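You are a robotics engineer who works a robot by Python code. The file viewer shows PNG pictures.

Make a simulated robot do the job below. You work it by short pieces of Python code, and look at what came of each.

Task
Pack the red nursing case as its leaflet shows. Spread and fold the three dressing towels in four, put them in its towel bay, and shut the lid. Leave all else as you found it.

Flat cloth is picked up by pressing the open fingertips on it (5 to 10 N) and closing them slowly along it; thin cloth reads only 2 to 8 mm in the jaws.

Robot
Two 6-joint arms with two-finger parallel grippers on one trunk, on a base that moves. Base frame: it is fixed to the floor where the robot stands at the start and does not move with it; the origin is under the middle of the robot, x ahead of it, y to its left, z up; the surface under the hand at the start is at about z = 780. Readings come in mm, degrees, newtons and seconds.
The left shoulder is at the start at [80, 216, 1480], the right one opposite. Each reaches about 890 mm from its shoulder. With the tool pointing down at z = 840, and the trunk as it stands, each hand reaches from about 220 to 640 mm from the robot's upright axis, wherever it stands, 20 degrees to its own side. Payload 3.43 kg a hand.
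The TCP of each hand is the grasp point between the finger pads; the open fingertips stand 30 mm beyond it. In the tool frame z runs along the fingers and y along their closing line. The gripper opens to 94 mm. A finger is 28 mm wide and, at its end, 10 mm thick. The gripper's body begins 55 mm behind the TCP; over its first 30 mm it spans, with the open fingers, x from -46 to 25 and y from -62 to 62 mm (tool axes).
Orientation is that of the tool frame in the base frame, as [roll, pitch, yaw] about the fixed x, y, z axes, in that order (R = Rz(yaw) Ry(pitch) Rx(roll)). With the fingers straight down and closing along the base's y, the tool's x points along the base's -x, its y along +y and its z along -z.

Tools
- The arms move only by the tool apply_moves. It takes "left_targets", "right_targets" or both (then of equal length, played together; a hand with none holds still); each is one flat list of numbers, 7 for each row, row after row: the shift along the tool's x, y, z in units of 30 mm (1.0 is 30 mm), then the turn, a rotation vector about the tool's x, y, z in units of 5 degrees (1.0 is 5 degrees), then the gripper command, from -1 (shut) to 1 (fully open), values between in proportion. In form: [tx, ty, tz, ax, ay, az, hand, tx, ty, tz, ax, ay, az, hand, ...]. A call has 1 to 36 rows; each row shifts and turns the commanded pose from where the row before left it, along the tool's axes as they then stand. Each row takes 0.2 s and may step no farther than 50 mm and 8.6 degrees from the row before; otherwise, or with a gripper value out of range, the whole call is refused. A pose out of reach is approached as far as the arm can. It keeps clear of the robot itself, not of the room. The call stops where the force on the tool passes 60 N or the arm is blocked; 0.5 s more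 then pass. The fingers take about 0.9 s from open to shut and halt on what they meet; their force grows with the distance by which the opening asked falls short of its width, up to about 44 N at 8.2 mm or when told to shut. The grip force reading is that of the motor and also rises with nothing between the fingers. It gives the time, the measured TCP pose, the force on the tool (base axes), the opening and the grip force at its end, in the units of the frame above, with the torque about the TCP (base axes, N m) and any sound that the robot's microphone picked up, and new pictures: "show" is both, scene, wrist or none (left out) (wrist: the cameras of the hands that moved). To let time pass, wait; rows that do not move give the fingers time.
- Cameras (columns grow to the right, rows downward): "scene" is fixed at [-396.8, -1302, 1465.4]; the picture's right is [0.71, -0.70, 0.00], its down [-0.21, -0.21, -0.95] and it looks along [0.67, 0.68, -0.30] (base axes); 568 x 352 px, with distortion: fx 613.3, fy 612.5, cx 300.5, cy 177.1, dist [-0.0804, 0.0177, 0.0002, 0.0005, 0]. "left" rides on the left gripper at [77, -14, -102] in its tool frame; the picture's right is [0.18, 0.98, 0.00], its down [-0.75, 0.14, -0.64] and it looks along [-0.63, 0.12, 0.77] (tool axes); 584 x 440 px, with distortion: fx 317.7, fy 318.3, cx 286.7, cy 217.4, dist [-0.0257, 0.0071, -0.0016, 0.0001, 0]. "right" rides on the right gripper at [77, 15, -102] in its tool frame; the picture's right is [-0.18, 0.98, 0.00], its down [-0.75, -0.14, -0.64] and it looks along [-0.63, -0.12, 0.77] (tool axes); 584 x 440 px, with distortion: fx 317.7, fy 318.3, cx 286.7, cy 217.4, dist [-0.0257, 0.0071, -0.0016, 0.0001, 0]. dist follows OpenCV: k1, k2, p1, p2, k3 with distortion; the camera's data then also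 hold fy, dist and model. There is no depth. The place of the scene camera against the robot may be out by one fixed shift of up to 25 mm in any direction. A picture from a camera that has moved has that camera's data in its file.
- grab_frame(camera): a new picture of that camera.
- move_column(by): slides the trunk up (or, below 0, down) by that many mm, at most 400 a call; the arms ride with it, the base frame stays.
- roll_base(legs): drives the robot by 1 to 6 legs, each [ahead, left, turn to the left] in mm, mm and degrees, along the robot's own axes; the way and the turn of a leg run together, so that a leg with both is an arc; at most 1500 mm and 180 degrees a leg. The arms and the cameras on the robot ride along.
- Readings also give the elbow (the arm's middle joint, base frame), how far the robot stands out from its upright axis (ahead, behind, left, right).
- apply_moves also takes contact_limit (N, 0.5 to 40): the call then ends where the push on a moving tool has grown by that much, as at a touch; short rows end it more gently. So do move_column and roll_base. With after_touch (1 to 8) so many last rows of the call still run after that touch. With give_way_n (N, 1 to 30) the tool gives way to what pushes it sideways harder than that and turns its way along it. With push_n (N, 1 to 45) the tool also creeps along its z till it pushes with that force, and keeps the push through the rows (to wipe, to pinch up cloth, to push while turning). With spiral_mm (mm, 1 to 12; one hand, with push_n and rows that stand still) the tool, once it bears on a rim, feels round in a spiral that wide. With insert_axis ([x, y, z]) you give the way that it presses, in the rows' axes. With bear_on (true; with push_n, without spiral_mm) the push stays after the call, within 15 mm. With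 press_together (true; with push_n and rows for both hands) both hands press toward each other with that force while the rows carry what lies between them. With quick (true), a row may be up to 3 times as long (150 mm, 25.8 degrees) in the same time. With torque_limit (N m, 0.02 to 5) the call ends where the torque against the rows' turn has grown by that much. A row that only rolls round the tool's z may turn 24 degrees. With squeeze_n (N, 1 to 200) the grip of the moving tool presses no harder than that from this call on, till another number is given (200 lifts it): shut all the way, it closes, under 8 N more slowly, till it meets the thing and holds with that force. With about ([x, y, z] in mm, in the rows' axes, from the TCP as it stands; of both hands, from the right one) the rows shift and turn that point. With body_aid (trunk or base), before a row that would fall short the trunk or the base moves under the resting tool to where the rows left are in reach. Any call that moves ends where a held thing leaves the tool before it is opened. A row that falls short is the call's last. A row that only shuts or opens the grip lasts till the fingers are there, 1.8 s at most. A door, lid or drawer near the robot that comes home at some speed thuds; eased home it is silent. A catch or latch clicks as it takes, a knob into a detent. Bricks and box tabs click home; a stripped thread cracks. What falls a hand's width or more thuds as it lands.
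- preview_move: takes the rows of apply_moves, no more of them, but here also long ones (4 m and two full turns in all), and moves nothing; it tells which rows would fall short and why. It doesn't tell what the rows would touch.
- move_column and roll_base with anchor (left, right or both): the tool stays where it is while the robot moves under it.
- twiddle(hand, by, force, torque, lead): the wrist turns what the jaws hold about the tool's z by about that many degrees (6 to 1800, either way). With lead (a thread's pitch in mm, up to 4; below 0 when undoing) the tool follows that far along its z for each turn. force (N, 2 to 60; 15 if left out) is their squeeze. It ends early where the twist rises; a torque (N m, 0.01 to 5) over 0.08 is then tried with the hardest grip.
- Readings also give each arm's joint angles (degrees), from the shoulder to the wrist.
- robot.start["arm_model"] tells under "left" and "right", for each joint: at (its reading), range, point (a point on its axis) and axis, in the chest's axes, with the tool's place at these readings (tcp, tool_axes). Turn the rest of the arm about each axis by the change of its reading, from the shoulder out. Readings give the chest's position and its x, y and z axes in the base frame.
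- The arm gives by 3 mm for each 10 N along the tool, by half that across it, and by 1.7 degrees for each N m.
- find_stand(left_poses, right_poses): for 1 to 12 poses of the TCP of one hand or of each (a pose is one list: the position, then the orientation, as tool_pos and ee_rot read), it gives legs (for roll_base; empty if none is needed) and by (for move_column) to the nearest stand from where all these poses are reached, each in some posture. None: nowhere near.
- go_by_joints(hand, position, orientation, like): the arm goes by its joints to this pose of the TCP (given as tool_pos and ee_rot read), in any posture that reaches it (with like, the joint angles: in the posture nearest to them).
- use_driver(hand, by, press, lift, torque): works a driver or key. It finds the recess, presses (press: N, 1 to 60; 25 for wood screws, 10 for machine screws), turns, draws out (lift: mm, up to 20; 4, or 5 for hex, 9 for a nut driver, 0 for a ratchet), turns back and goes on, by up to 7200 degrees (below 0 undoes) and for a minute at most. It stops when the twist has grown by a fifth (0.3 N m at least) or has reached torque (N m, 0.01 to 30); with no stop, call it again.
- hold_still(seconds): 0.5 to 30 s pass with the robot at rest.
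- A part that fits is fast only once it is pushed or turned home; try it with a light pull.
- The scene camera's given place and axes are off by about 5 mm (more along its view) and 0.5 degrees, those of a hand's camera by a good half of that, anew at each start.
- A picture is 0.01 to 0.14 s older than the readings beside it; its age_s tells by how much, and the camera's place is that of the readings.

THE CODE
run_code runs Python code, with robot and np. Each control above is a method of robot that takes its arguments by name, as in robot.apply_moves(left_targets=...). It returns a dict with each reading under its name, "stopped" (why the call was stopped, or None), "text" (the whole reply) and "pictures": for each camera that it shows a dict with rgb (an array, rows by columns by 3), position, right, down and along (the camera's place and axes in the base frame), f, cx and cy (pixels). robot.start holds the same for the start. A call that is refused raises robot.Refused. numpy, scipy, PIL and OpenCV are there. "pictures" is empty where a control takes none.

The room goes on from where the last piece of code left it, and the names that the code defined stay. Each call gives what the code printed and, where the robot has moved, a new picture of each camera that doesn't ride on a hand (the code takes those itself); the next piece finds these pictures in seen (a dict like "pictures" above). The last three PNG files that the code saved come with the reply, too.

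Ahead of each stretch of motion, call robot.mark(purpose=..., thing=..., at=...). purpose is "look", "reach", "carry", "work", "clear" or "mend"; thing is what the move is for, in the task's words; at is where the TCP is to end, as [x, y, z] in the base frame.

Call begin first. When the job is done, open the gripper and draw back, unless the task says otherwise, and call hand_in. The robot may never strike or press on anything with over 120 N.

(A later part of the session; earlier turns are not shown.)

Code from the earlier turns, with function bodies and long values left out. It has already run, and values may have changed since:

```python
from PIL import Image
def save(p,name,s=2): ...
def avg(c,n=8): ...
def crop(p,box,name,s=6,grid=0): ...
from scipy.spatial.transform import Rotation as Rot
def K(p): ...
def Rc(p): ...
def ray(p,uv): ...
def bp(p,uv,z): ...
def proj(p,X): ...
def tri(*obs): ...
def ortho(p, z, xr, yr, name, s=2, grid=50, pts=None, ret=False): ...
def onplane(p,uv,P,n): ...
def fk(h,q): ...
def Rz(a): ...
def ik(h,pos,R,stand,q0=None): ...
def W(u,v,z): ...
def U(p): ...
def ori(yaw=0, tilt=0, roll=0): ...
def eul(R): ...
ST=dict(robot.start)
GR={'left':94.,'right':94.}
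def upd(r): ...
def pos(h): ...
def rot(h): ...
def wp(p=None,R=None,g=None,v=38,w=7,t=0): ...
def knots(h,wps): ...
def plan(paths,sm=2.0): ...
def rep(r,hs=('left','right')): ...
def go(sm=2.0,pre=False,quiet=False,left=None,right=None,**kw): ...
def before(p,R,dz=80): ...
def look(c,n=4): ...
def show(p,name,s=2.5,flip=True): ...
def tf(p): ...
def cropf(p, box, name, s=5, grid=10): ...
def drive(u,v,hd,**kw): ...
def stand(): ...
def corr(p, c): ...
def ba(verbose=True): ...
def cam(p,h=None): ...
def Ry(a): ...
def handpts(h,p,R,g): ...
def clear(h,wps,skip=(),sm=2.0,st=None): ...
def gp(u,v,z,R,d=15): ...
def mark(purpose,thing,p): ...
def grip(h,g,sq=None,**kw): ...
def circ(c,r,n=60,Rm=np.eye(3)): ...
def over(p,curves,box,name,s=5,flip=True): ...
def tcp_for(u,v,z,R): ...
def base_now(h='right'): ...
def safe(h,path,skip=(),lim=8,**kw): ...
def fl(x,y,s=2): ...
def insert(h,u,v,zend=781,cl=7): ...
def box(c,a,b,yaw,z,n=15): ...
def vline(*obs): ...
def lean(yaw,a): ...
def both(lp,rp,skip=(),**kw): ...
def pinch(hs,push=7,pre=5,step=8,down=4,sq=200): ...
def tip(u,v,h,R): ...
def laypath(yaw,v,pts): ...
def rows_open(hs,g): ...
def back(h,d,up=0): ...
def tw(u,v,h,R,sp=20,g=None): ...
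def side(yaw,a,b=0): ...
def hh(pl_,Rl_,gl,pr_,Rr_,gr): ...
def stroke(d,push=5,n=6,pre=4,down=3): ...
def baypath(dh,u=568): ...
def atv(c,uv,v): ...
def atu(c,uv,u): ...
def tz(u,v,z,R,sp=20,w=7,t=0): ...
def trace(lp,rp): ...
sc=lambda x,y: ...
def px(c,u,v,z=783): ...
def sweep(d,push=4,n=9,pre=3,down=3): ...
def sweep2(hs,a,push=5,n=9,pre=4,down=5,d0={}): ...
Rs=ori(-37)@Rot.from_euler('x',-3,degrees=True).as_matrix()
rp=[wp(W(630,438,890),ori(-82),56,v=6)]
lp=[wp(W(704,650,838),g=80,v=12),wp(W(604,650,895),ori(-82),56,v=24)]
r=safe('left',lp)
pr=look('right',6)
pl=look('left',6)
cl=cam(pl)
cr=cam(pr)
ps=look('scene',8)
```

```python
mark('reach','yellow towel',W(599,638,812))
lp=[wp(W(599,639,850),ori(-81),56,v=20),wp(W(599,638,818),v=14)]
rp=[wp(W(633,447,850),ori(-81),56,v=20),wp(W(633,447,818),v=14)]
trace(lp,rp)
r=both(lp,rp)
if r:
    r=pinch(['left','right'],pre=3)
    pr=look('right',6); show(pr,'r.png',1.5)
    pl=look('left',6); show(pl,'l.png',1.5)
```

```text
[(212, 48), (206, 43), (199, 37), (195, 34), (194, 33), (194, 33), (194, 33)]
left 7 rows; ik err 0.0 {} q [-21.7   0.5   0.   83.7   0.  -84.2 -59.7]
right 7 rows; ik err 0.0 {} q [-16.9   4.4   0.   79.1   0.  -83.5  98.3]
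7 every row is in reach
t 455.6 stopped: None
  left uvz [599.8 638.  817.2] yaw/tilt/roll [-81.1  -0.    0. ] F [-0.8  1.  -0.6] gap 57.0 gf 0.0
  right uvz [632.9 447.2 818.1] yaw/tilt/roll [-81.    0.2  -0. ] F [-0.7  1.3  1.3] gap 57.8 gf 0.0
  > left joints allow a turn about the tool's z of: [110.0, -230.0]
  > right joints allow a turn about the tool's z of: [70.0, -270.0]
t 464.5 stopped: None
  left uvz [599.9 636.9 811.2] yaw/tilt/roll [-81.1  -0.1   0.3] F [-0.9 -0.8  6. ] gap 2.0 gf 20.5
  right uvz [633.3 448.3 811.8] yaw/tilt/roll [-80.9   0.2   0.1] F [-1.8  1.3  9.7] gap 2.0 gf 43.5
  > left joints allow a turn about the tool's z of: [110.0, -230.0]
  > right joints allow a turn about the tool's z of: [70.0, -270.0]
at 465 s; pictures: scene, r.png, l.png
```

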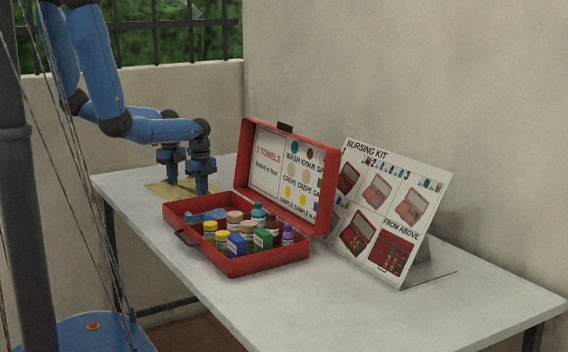

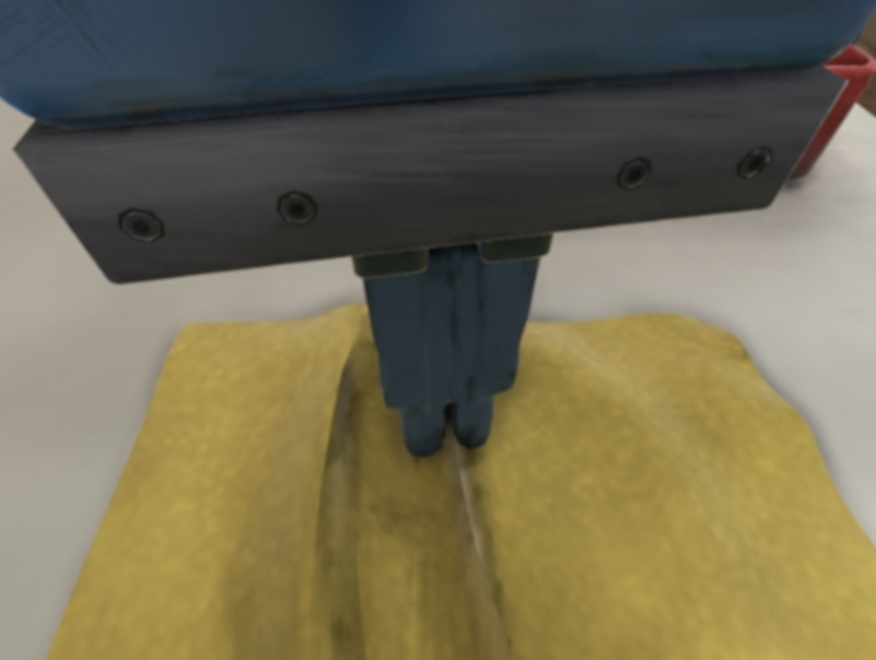

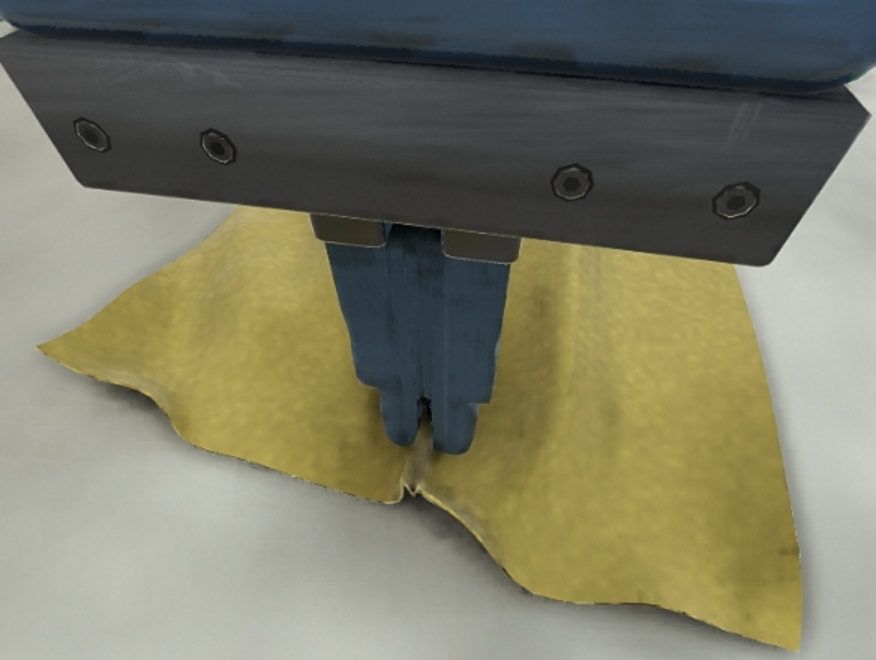

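```python
u0=660
lp=[wp(W(600,637,830),g=0,v=10),wp(W(630,640,900),ori(-86),v=24),wp(W(u0,644,950),lean(-90,0),v=22)]
rp=[wp(W(633,448,830),g=0,v=10),wp(W(648,450,900),ori(-86),v=24),wp(W(u0,452,950),lean(-90,0),v=22)]
mark('work','yellow towel',W(507,452,820))
trace(lp,rp)
r=both(lp,rp)
if r:
    pr=look('right',4); show(pr,'r.png',1.5)
    pl=look('left',4); show(pl,'l.png',1.5)
    crop(look('scene',8),(150,110,260,210),'c.png',10)
```

```text
[(192, 30), (192, 30), (192, 30), (192, 30), (191, 30), (191, 30), (191, 30), (191, 30), (192, 30), (192, 30)]
left 10 rows; ik err 0.0 {} q [ -17.8    8.9    0.    97.3   -0.  -106.2  -72.6]
right 10 rows; ik err 0.0 {} q [ -16.5    8.2    0.    98.2    0.  -106.4  106.9]
10 every row is in reach
t 466.9 stopped: None
  left uvz [660.1 645.2 946.3] yaw/tilt/roll [-89.6   0.3  -0.3] F [ 0.8  1.  -1.1] gap 2.0 gf 21.0
  right uvz [659.8 451.  945.8] yaw/tilt/roll [-90.  -0.   0.] F [-1.3  1.1 -1.5] gap 2.0 gf 44.1
  > left joints allow a turn about the tool's z of: [100.0, -240.0]
  > right joints allow a turn about the tool's z of: [60.0, -280.0]
at 469 s; pictures: scene, r.png, l.png, c.png
```

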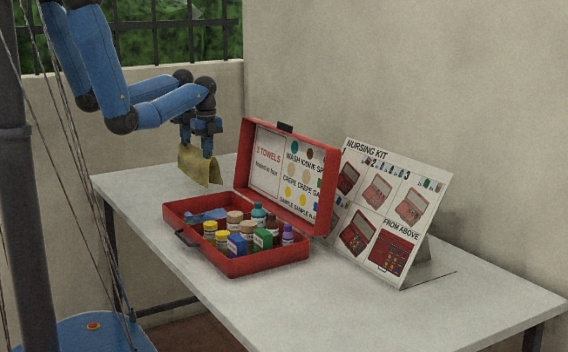

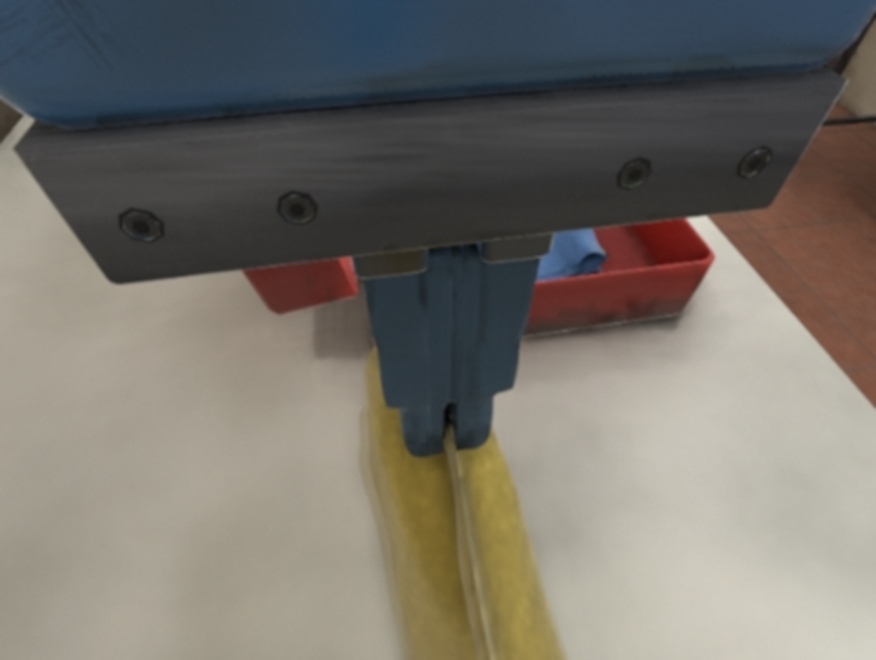

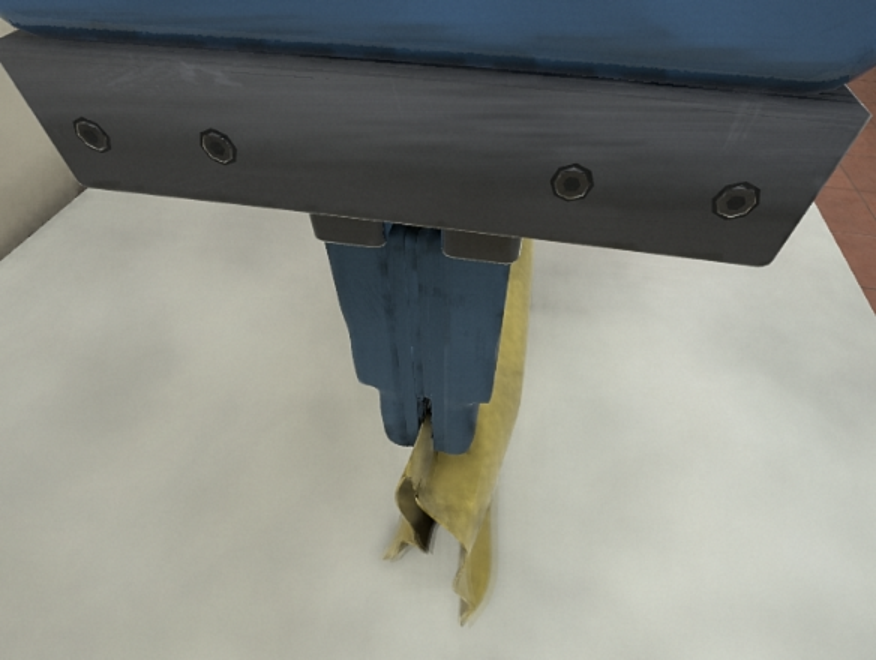

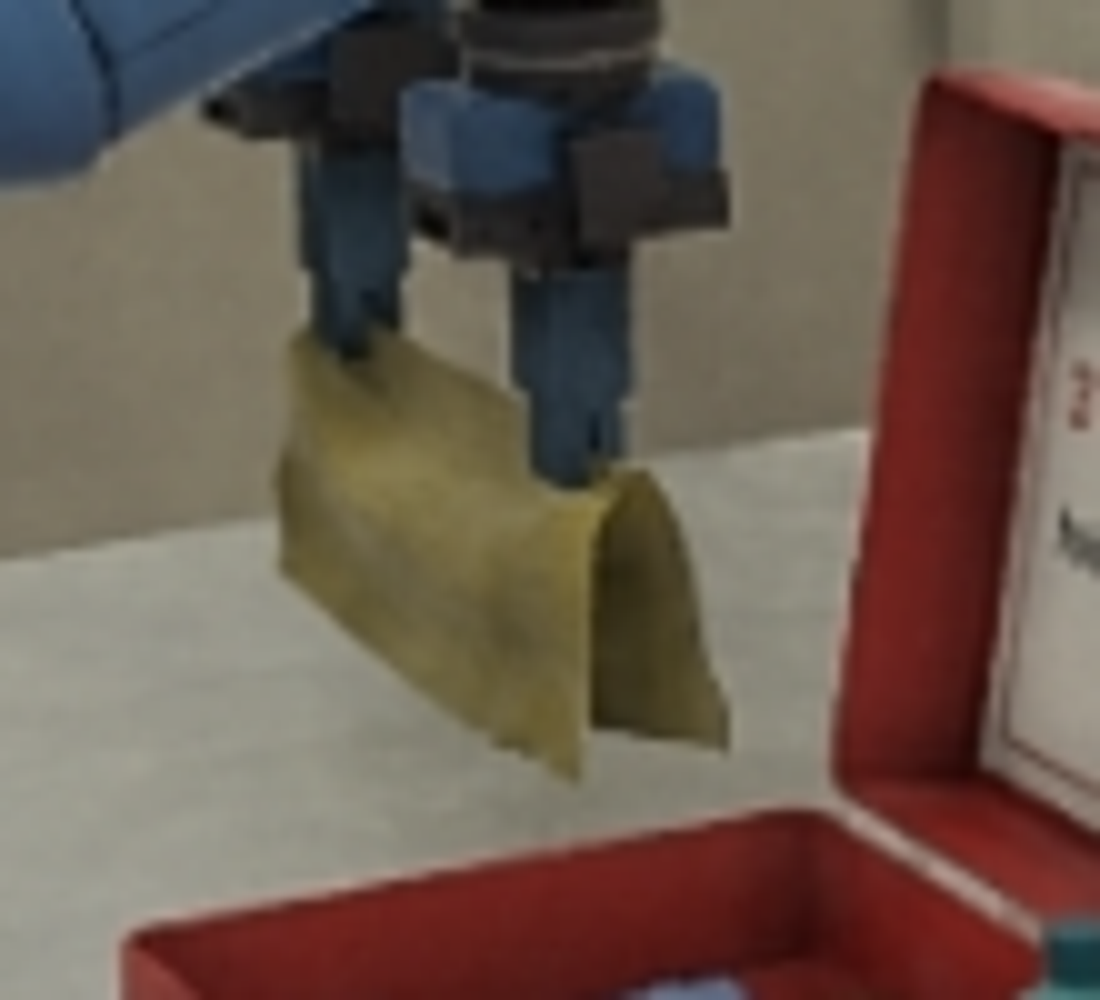

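```python
pts=[(u0-25,104,8,20),(u0-100,32,30,22),(u0-135,16,36,16)]
lp=laypath(-90,644,pts);rp=laypath(-90,452,pts)
r=both(lp,rp)
if r:
    pr=look('right',4); show(pr,'r.png',1.5)
    pl=look('left',4); show(pl,'l.png',1.5)
    crop(look('scene',8),(110,100,290,240),'c.png',6)
```

```text
left 12 rows; ik err 0.0 {} q [-46.8 -26.1   0.   99.8 -32.7 -52.  -28.1]
right 12 rows; ik err 0.0 {} q [-45.6 -26.9   0.  100.2 -32.7 -51.5 151.7]
12 every row is in reach
t 471.6 stopped: None
  left uvz [507.9 645.  821.9] yaw/tilt/roll [-90.5  -0.3  36.1] F [-0.5 -0.8 -0.1] gap 2.2 gf 20.7
  right uvz [507.1 452.8 822.8] yaw/tilt/roll [-90.3  -0.1  35.9] F [ 2.7 -0.5 -1.7] gap 2.0 gf 44.3
  > left joints allow a turn about the tool's z of: [140.0, -200.0]
  > right joints allow a turn about the tool's z of: [20.0, -320.0]
at 472 s; pictures: scene, r.png, l.png, c.png
```

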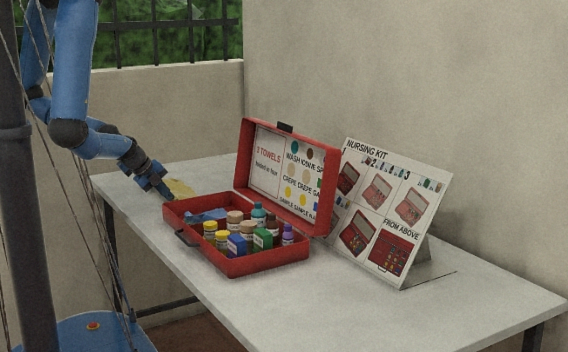

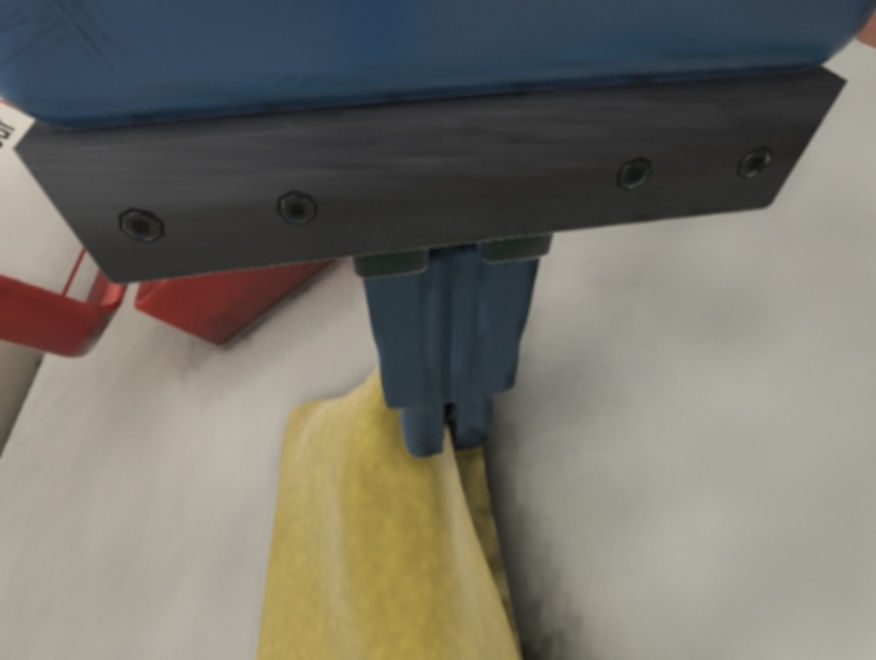

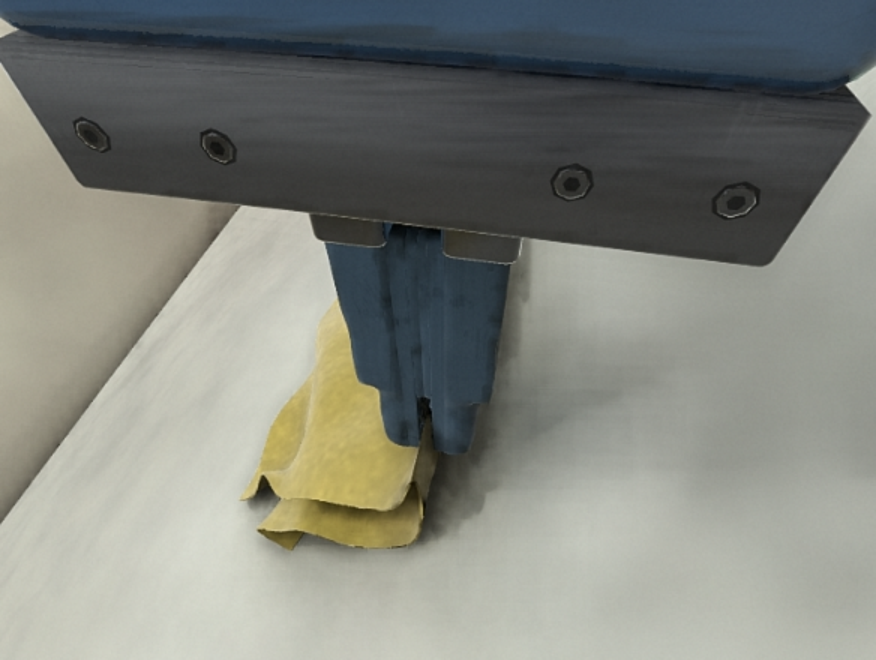

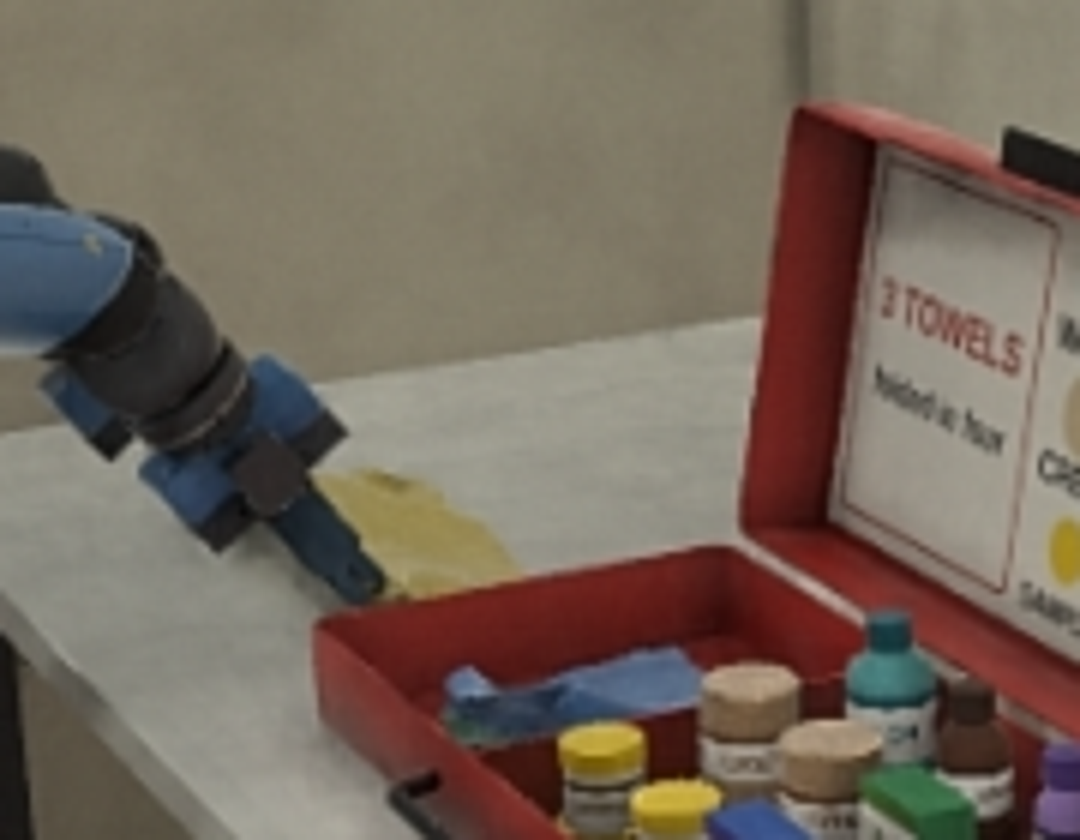

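```python
pl=look('left',10);pr=look('right',10);cl=cam(pl);cr=cam(pr)
im=Image.fromarray(pl['rgb']).rotate(180).crop((140,190,330,380)).resize((1140,1140),Image.BICUBIC);im.save('l.png')
ortho(cl,786,(480,680),(520,720),'o2.png',4,20)
ortho(cr,786,(480,680),(380,580),'o1.png',4,20)
```

```text
at 472 s; pictures: l.png, o2.png, o1.png
```

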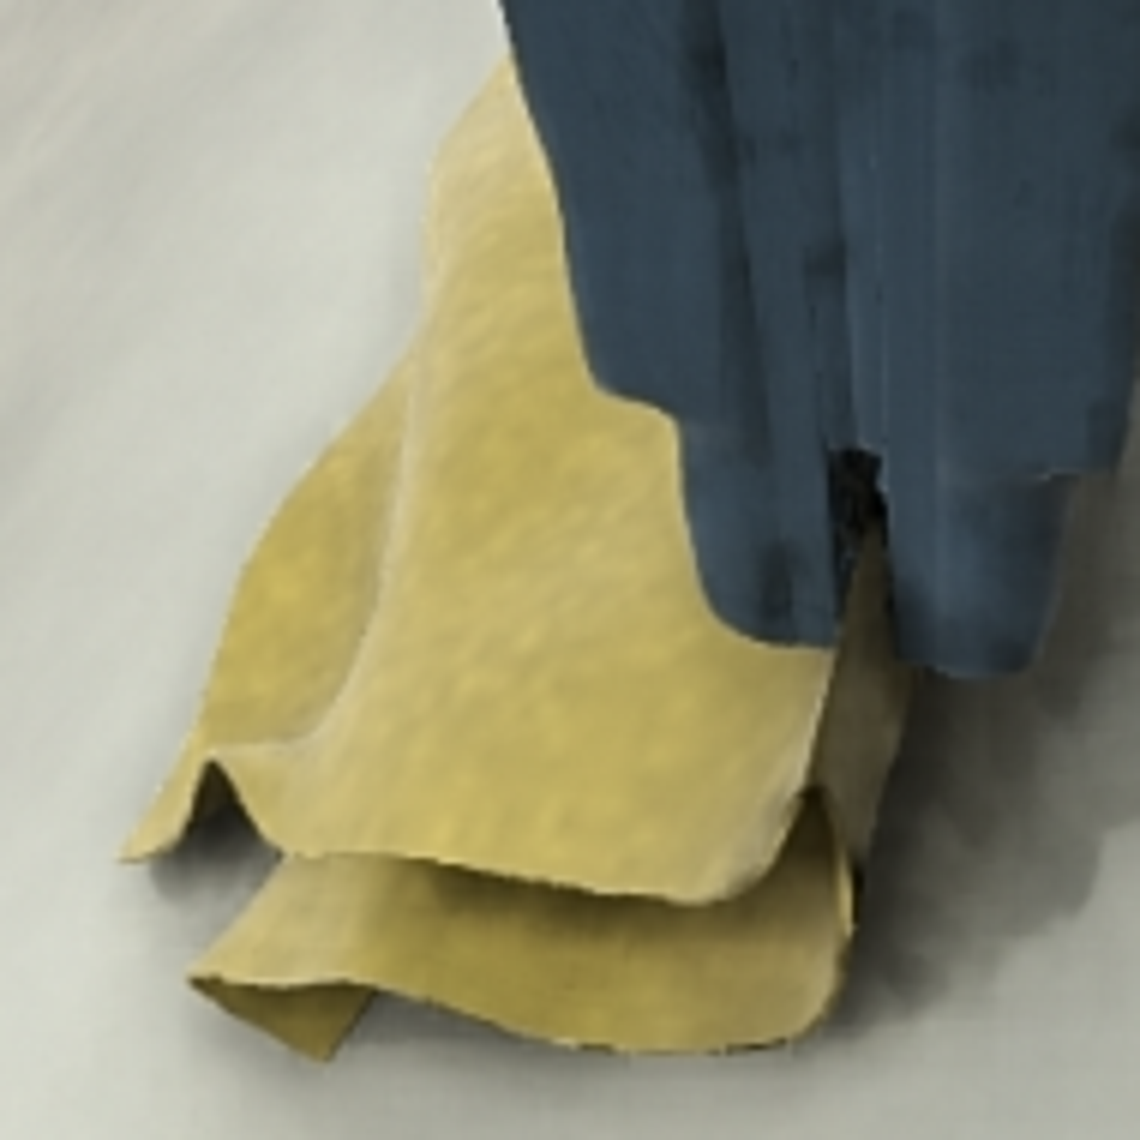

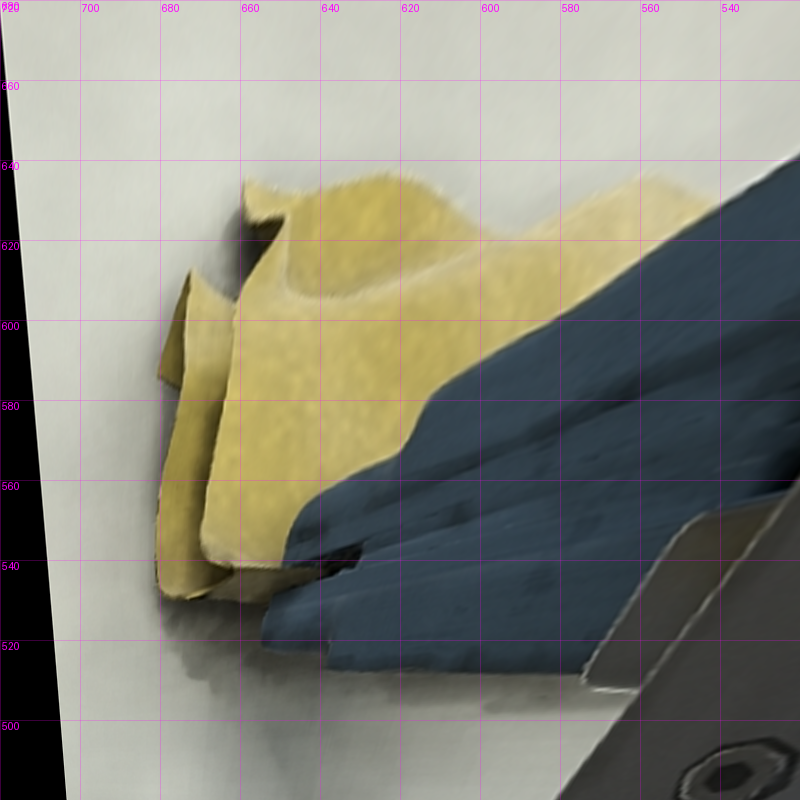

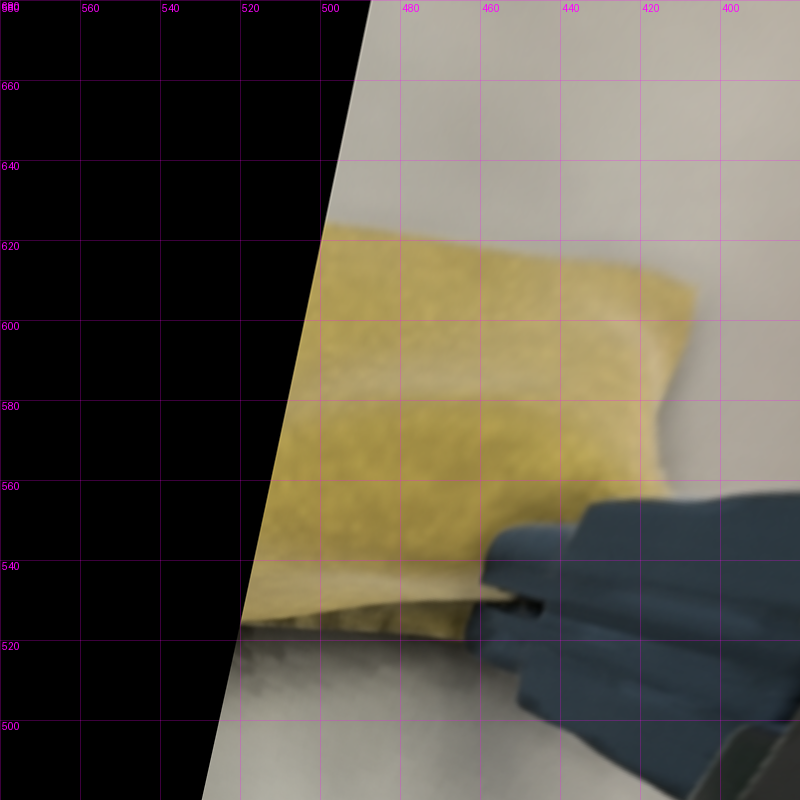

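```python
pts=[(528,60,30,18),(520,128,20,22)]
lp=laypath(-90,644,pts);rp=laypath(-90,452,pts)
mark('mend','yellow towel',W(725,452,825))
r=both(lp,rp)
if r:
    pl=look('left',4); show(pl,'l.png',1.5)
    crop(look('scene',8),(120,125,230,225),'c.png',10)
```

```text
left 8 rows; ik err 0.0 {} q [-36.2 -23.5   0.  124.3 -11.6 -84.5 -54.7]
right 8 rows; ik err 0.0 {} q [-34.8 -24.4   0.  124.9 -11.4 -84.1 124.8]
8 every row is in reach
t 473.8 stopped: None
  left uvz [509.7 645.  937.3] yaw/tilt/roll [-89.8  -0.   20. ] F [ 0.1 -0.5 -0.1] gap 2.2 gf 21.2
  right uvz [509.4 451.4 937.1] yaw/tilt/roll [-89.9  -0.1  20.1] F [ 0.2  0.3 -0.8] gap 2.0 gf 44.5
  > left joints allow a turn about the tool's z of: [110.0, -220.0]
  > right joints allow a turn about the tool's z of: [40.0, -290.0]
at 475 s; pictures: scene, l.png, c.png
```

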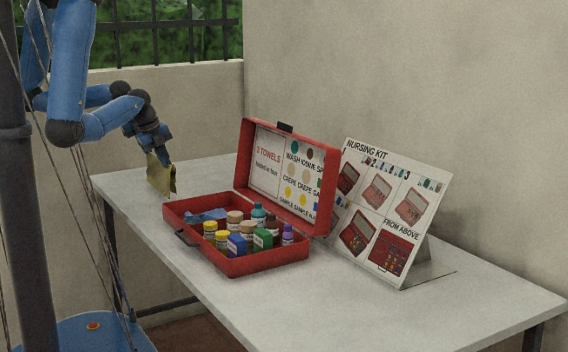

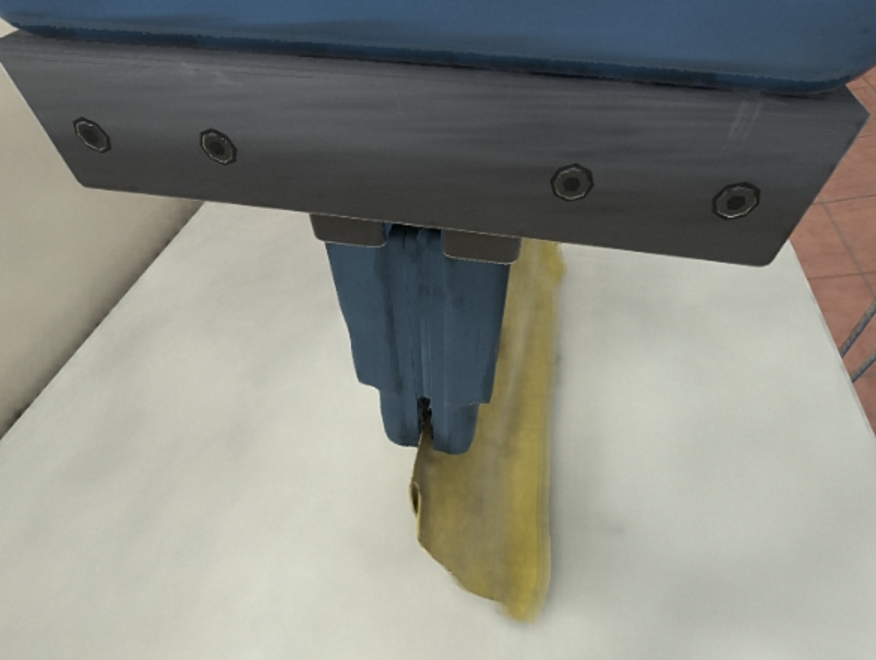

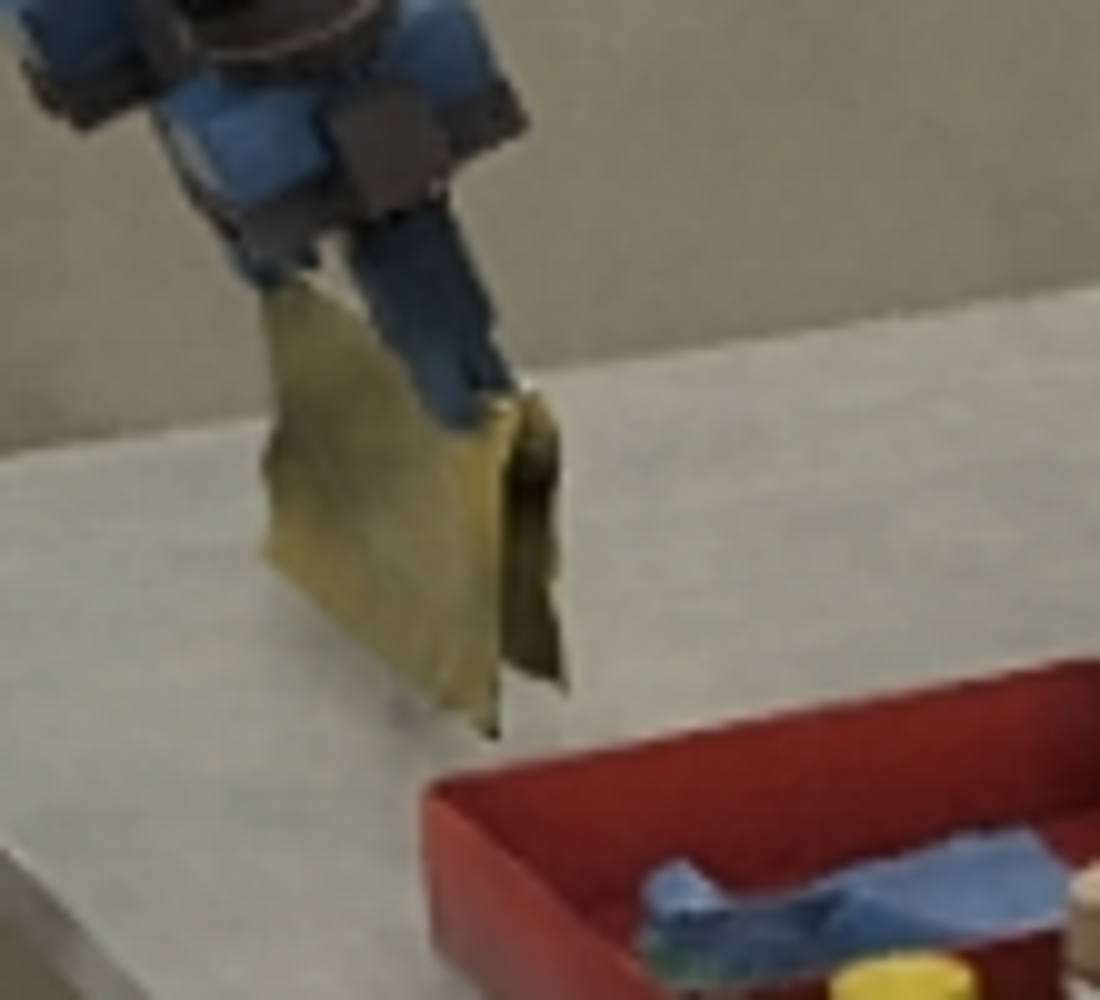

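```python
pts=[(545,98,12,14),(595,82,6,20),(645,60,0,22),(692,32,-5,20),(722,14,-8,14)]
lp=laypath(-90,644,pts);rp=laypath(-90,452,pts)
r=both(lp,rp)
if r:
    pr=look('right',4); show(pr,'r.png',1.5)
    pl=look('left',4); show(pl,'l.png',1.5)
    crop(look('scene',8),(110,100,290,240),'c.png',6)
```

```text
left 16 rows; ik err 0.0 {} q [-14.6  28.3   0.   45.4   2.  -81.5 -76.3]
right 16 rows; ik err 0.0 {} q [-13.3  27.3   0.   47.2   1.9 -82.3 103.3]
16 every row is in reach
t 478.5 stopped: None
  left uvz [725.6 643.7 824.9] yaw/tilt/roll [-89.9   0.1  -8.1] F [-0.5  1.5 -0.6] gap 2.2 gf 21.1
  right uvz [725.4 451.5 825.3] yaw/tilt/roll [-89.8  -0.1  -7.7] F [-0.4  0.9  0.6] gap 2.0 gf 44.0
  > left joints allow a turn about the tool's z of: [90.0, -240.0]
  > right joints allow a turn about the tool's z of: [60.0, -270.0]
at 479 s; pictures: scene, r.png, l.png, c.png
```

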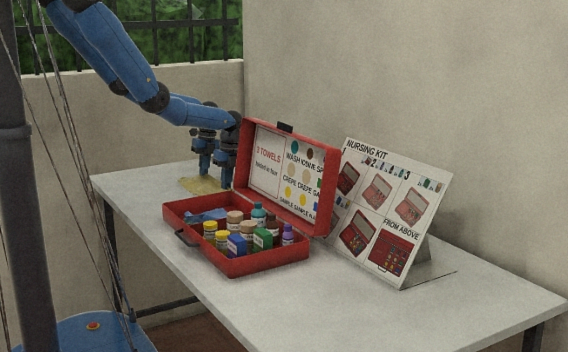

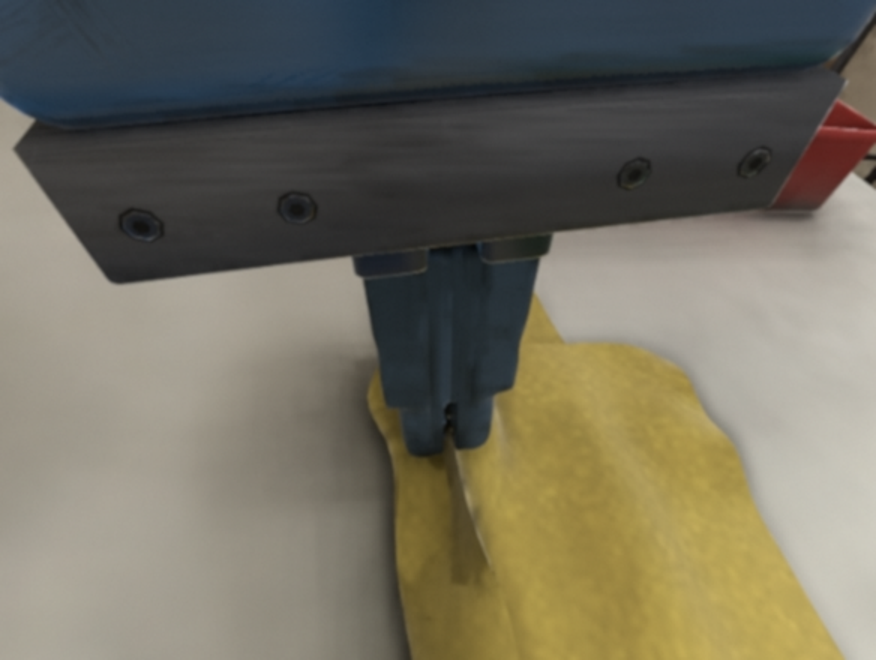

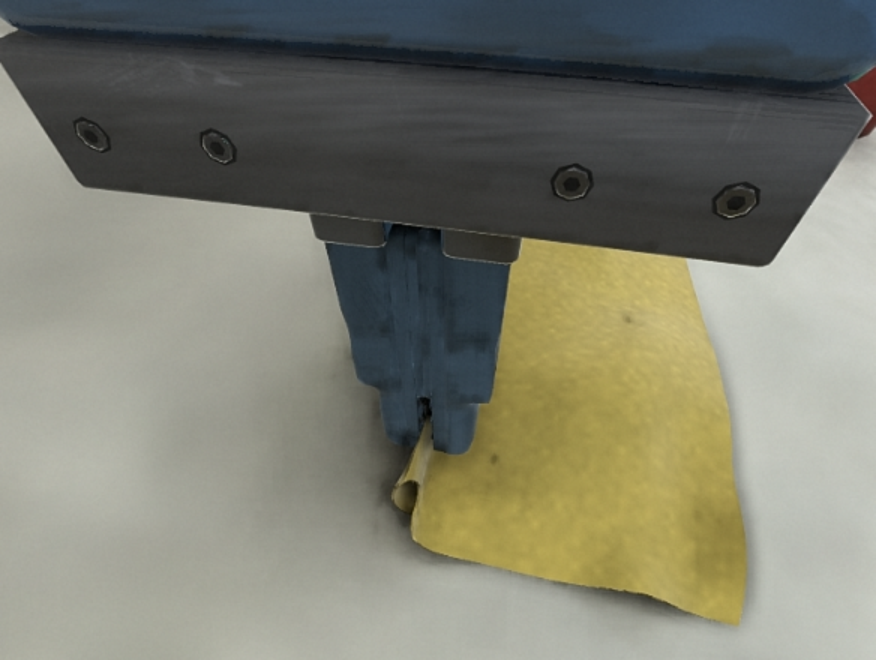

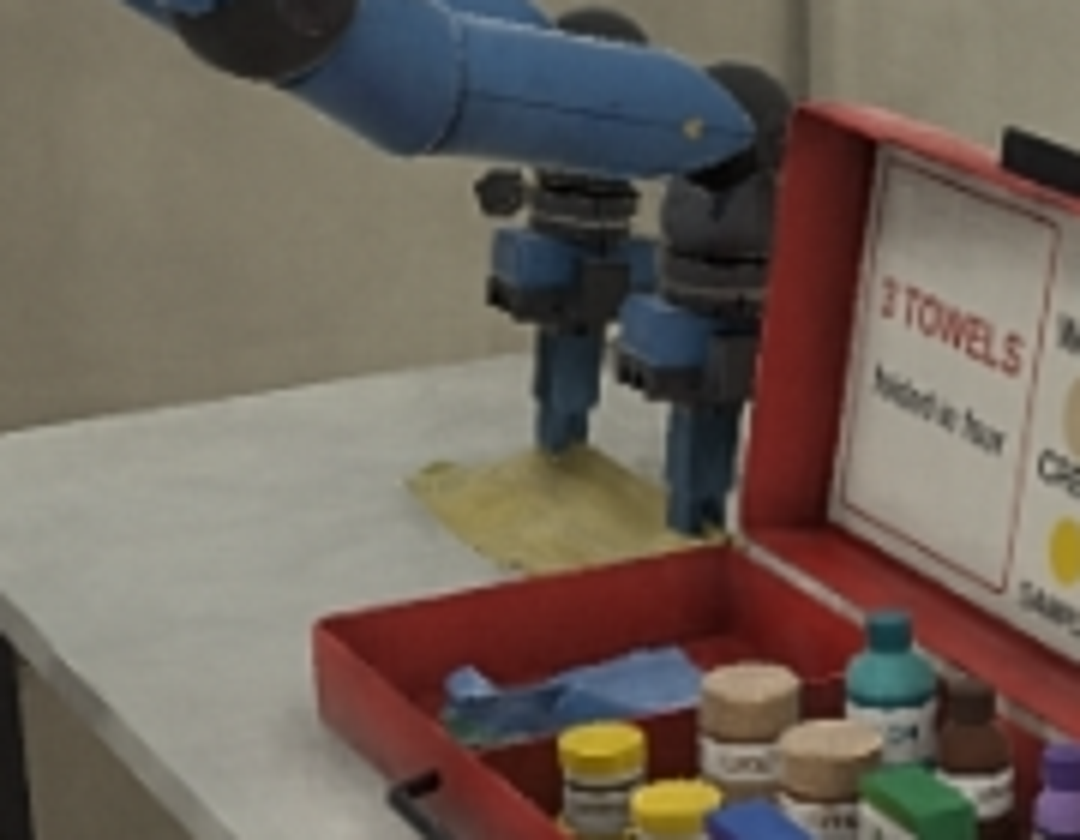

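```python
pl=look('left',10);pr=look('right',10);cl=cam(pl);cr=cam(pr)
ortho(cl,785,(580,780),(520,720),'o2.png',4,20)
ortho(cr,785,(580,780),(350,550),'o1.png',4,20)
im=Image.fromarray(pr['rgb']).rotate(180).crop((220,160,540,440)).resize((1120,980),Image.BICUBIC);im.save('r.png')
```

```text
at 479 s; pictures: o2.png, o1.png, r.png
```

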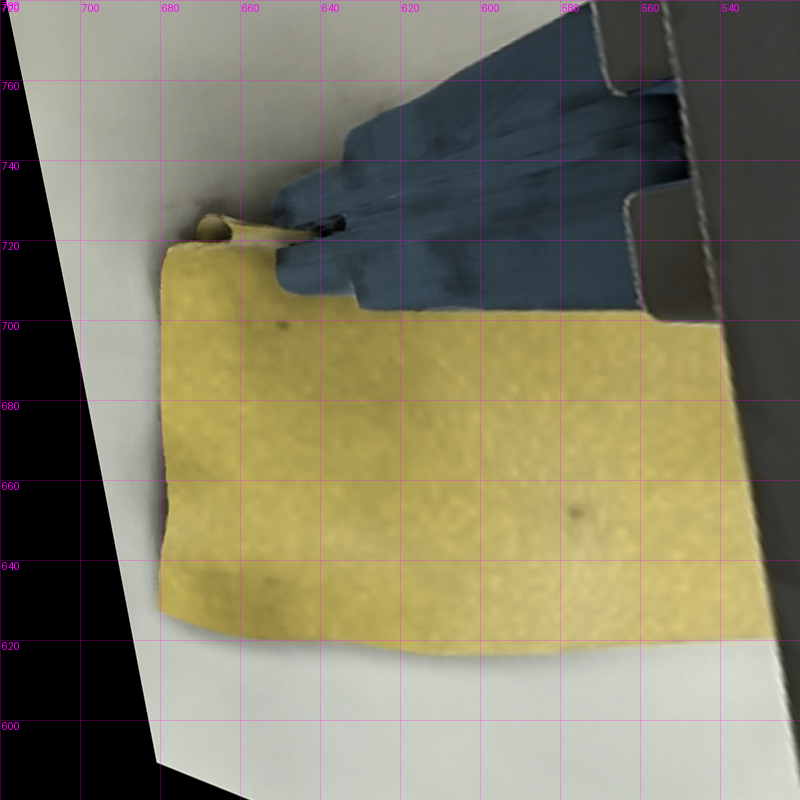

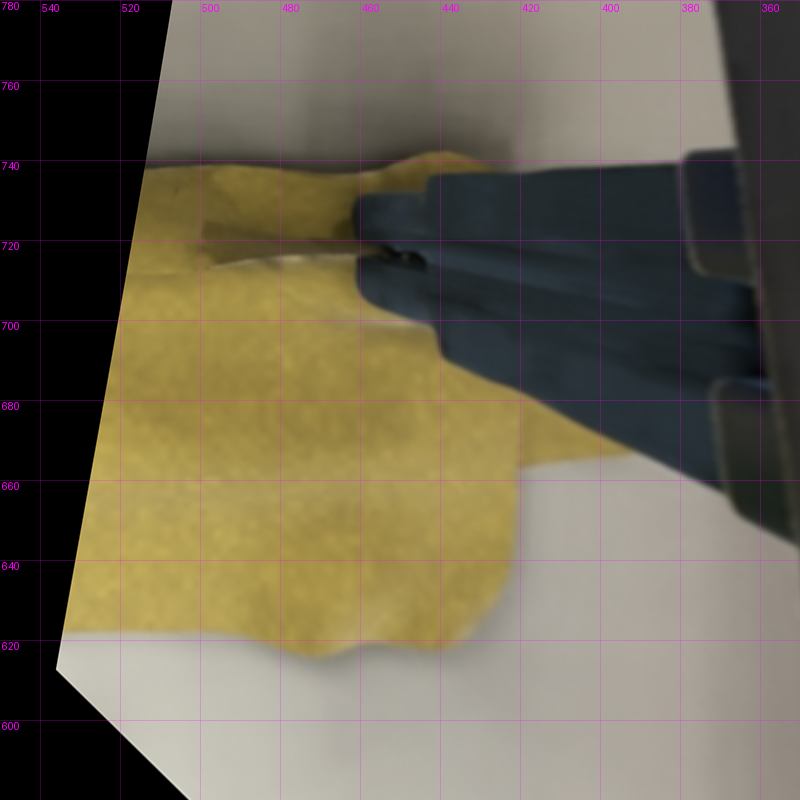

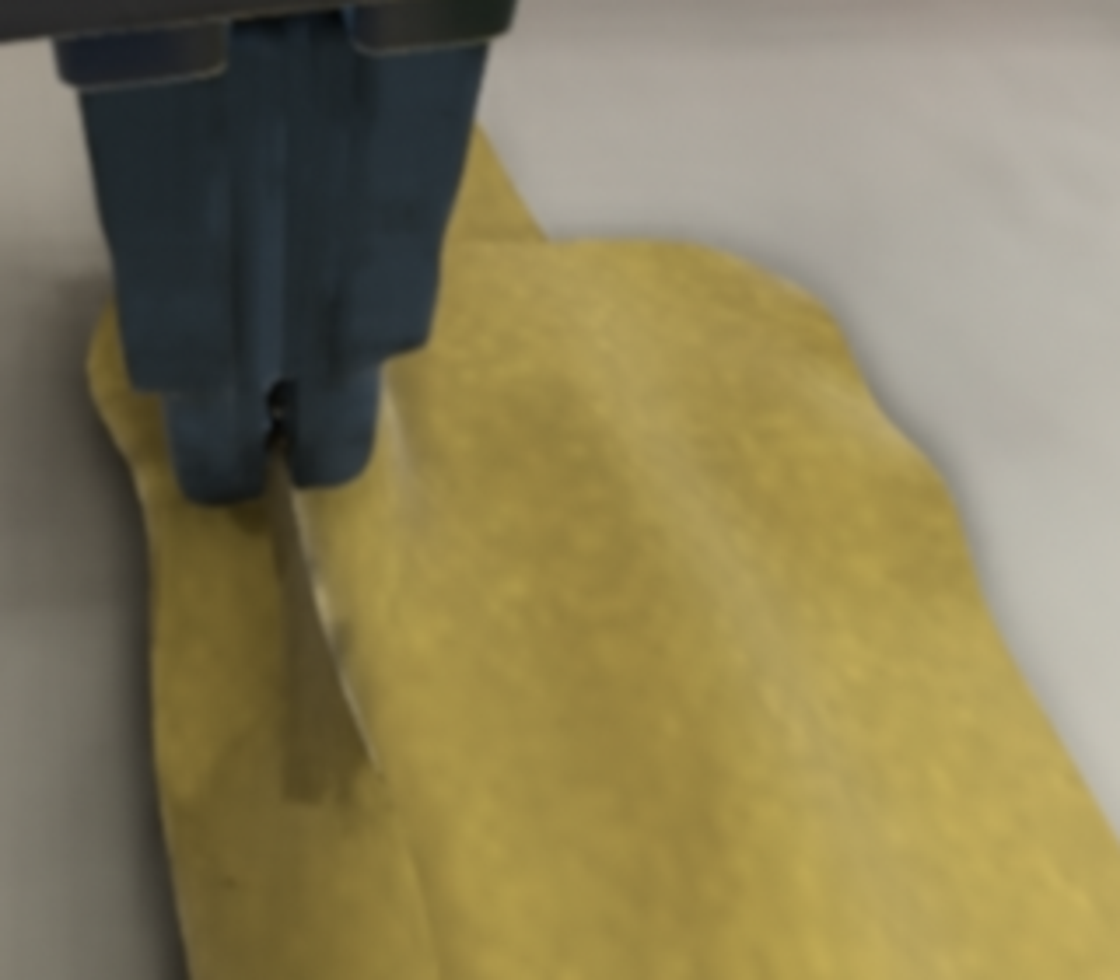

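```python
pts=[(700,60,0,18),(620,135,8,26),(505,135,18,30)]
lp=laypath(-90,644,pts);rp=laypath(-90,452,pts)
mark('mend','yellow towel',W(330,452,945))
r=both(lp,rp)
print(stand())
if r:
    drive(22,550,0)
    rep(ST,['left','right']) if False else print(U(pos('left')),U(pos('right')),stand())
    pl=look('left',4); show(pl,'l.png',1.5)
    crop(look('scene',8),(70,125,230,245),'c.png',7)
```

```text
left 14 rows; ik err 0.0 {} q [-37.4 -24.3   0.  126.6 -10.7 -87.8 -53.9]
right 14 rows; ik err 0.0 {} q [-36.  -25.2   0.  127.2 -10.6 -87.3 125.6]
14 every row is in reach
t 481.9 stopped: None
  left uvz [496.2 644.2 945.4] yaw/tilt/roll [-90.1  -0.2  18. ] F [-0.2 -0.6 -0.5] gap 2.2 gf 20.6
  right uvz [497.7 453.1 946.1] yaw/tilt/roll [-90.3  -0.   17.4] F [ 0.4  0.9 -1.5] gap 2.0 gf 44.1
  > left joints allow a turn about the tool's z of: [110.0, -220.0]
  > right joints allow a turn about the tool's z of: [40.0, -290.0]
(306.9, 495.1, -12.1, 1453.8)
stand [ 22.  547.5] -0.5 [144.5, 529.9, 1453.7] [340.0, 370.0, 360.0, 360.0]
t 483.7 stopped: None
  left uvz [329.7 643.1 944.1] yaw/tilt/roll [-90.4  -0.2  17.8] F [-0.   0.6 -0.8] gap 2.2 gf 21.2
  right uvz [330.4 452.4 945.3] yaw/tilt/roll [-90.6  -0.   17.2] F [-2.6  0.   0.3] gap 2.0 gf 44.1
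[329.7 643.1 944.1] [330.4 452.4 945.3] (140.0, 529.8, -13.0, 1453.7)
at 485 s; pictures: scene, l.png, c.png
```

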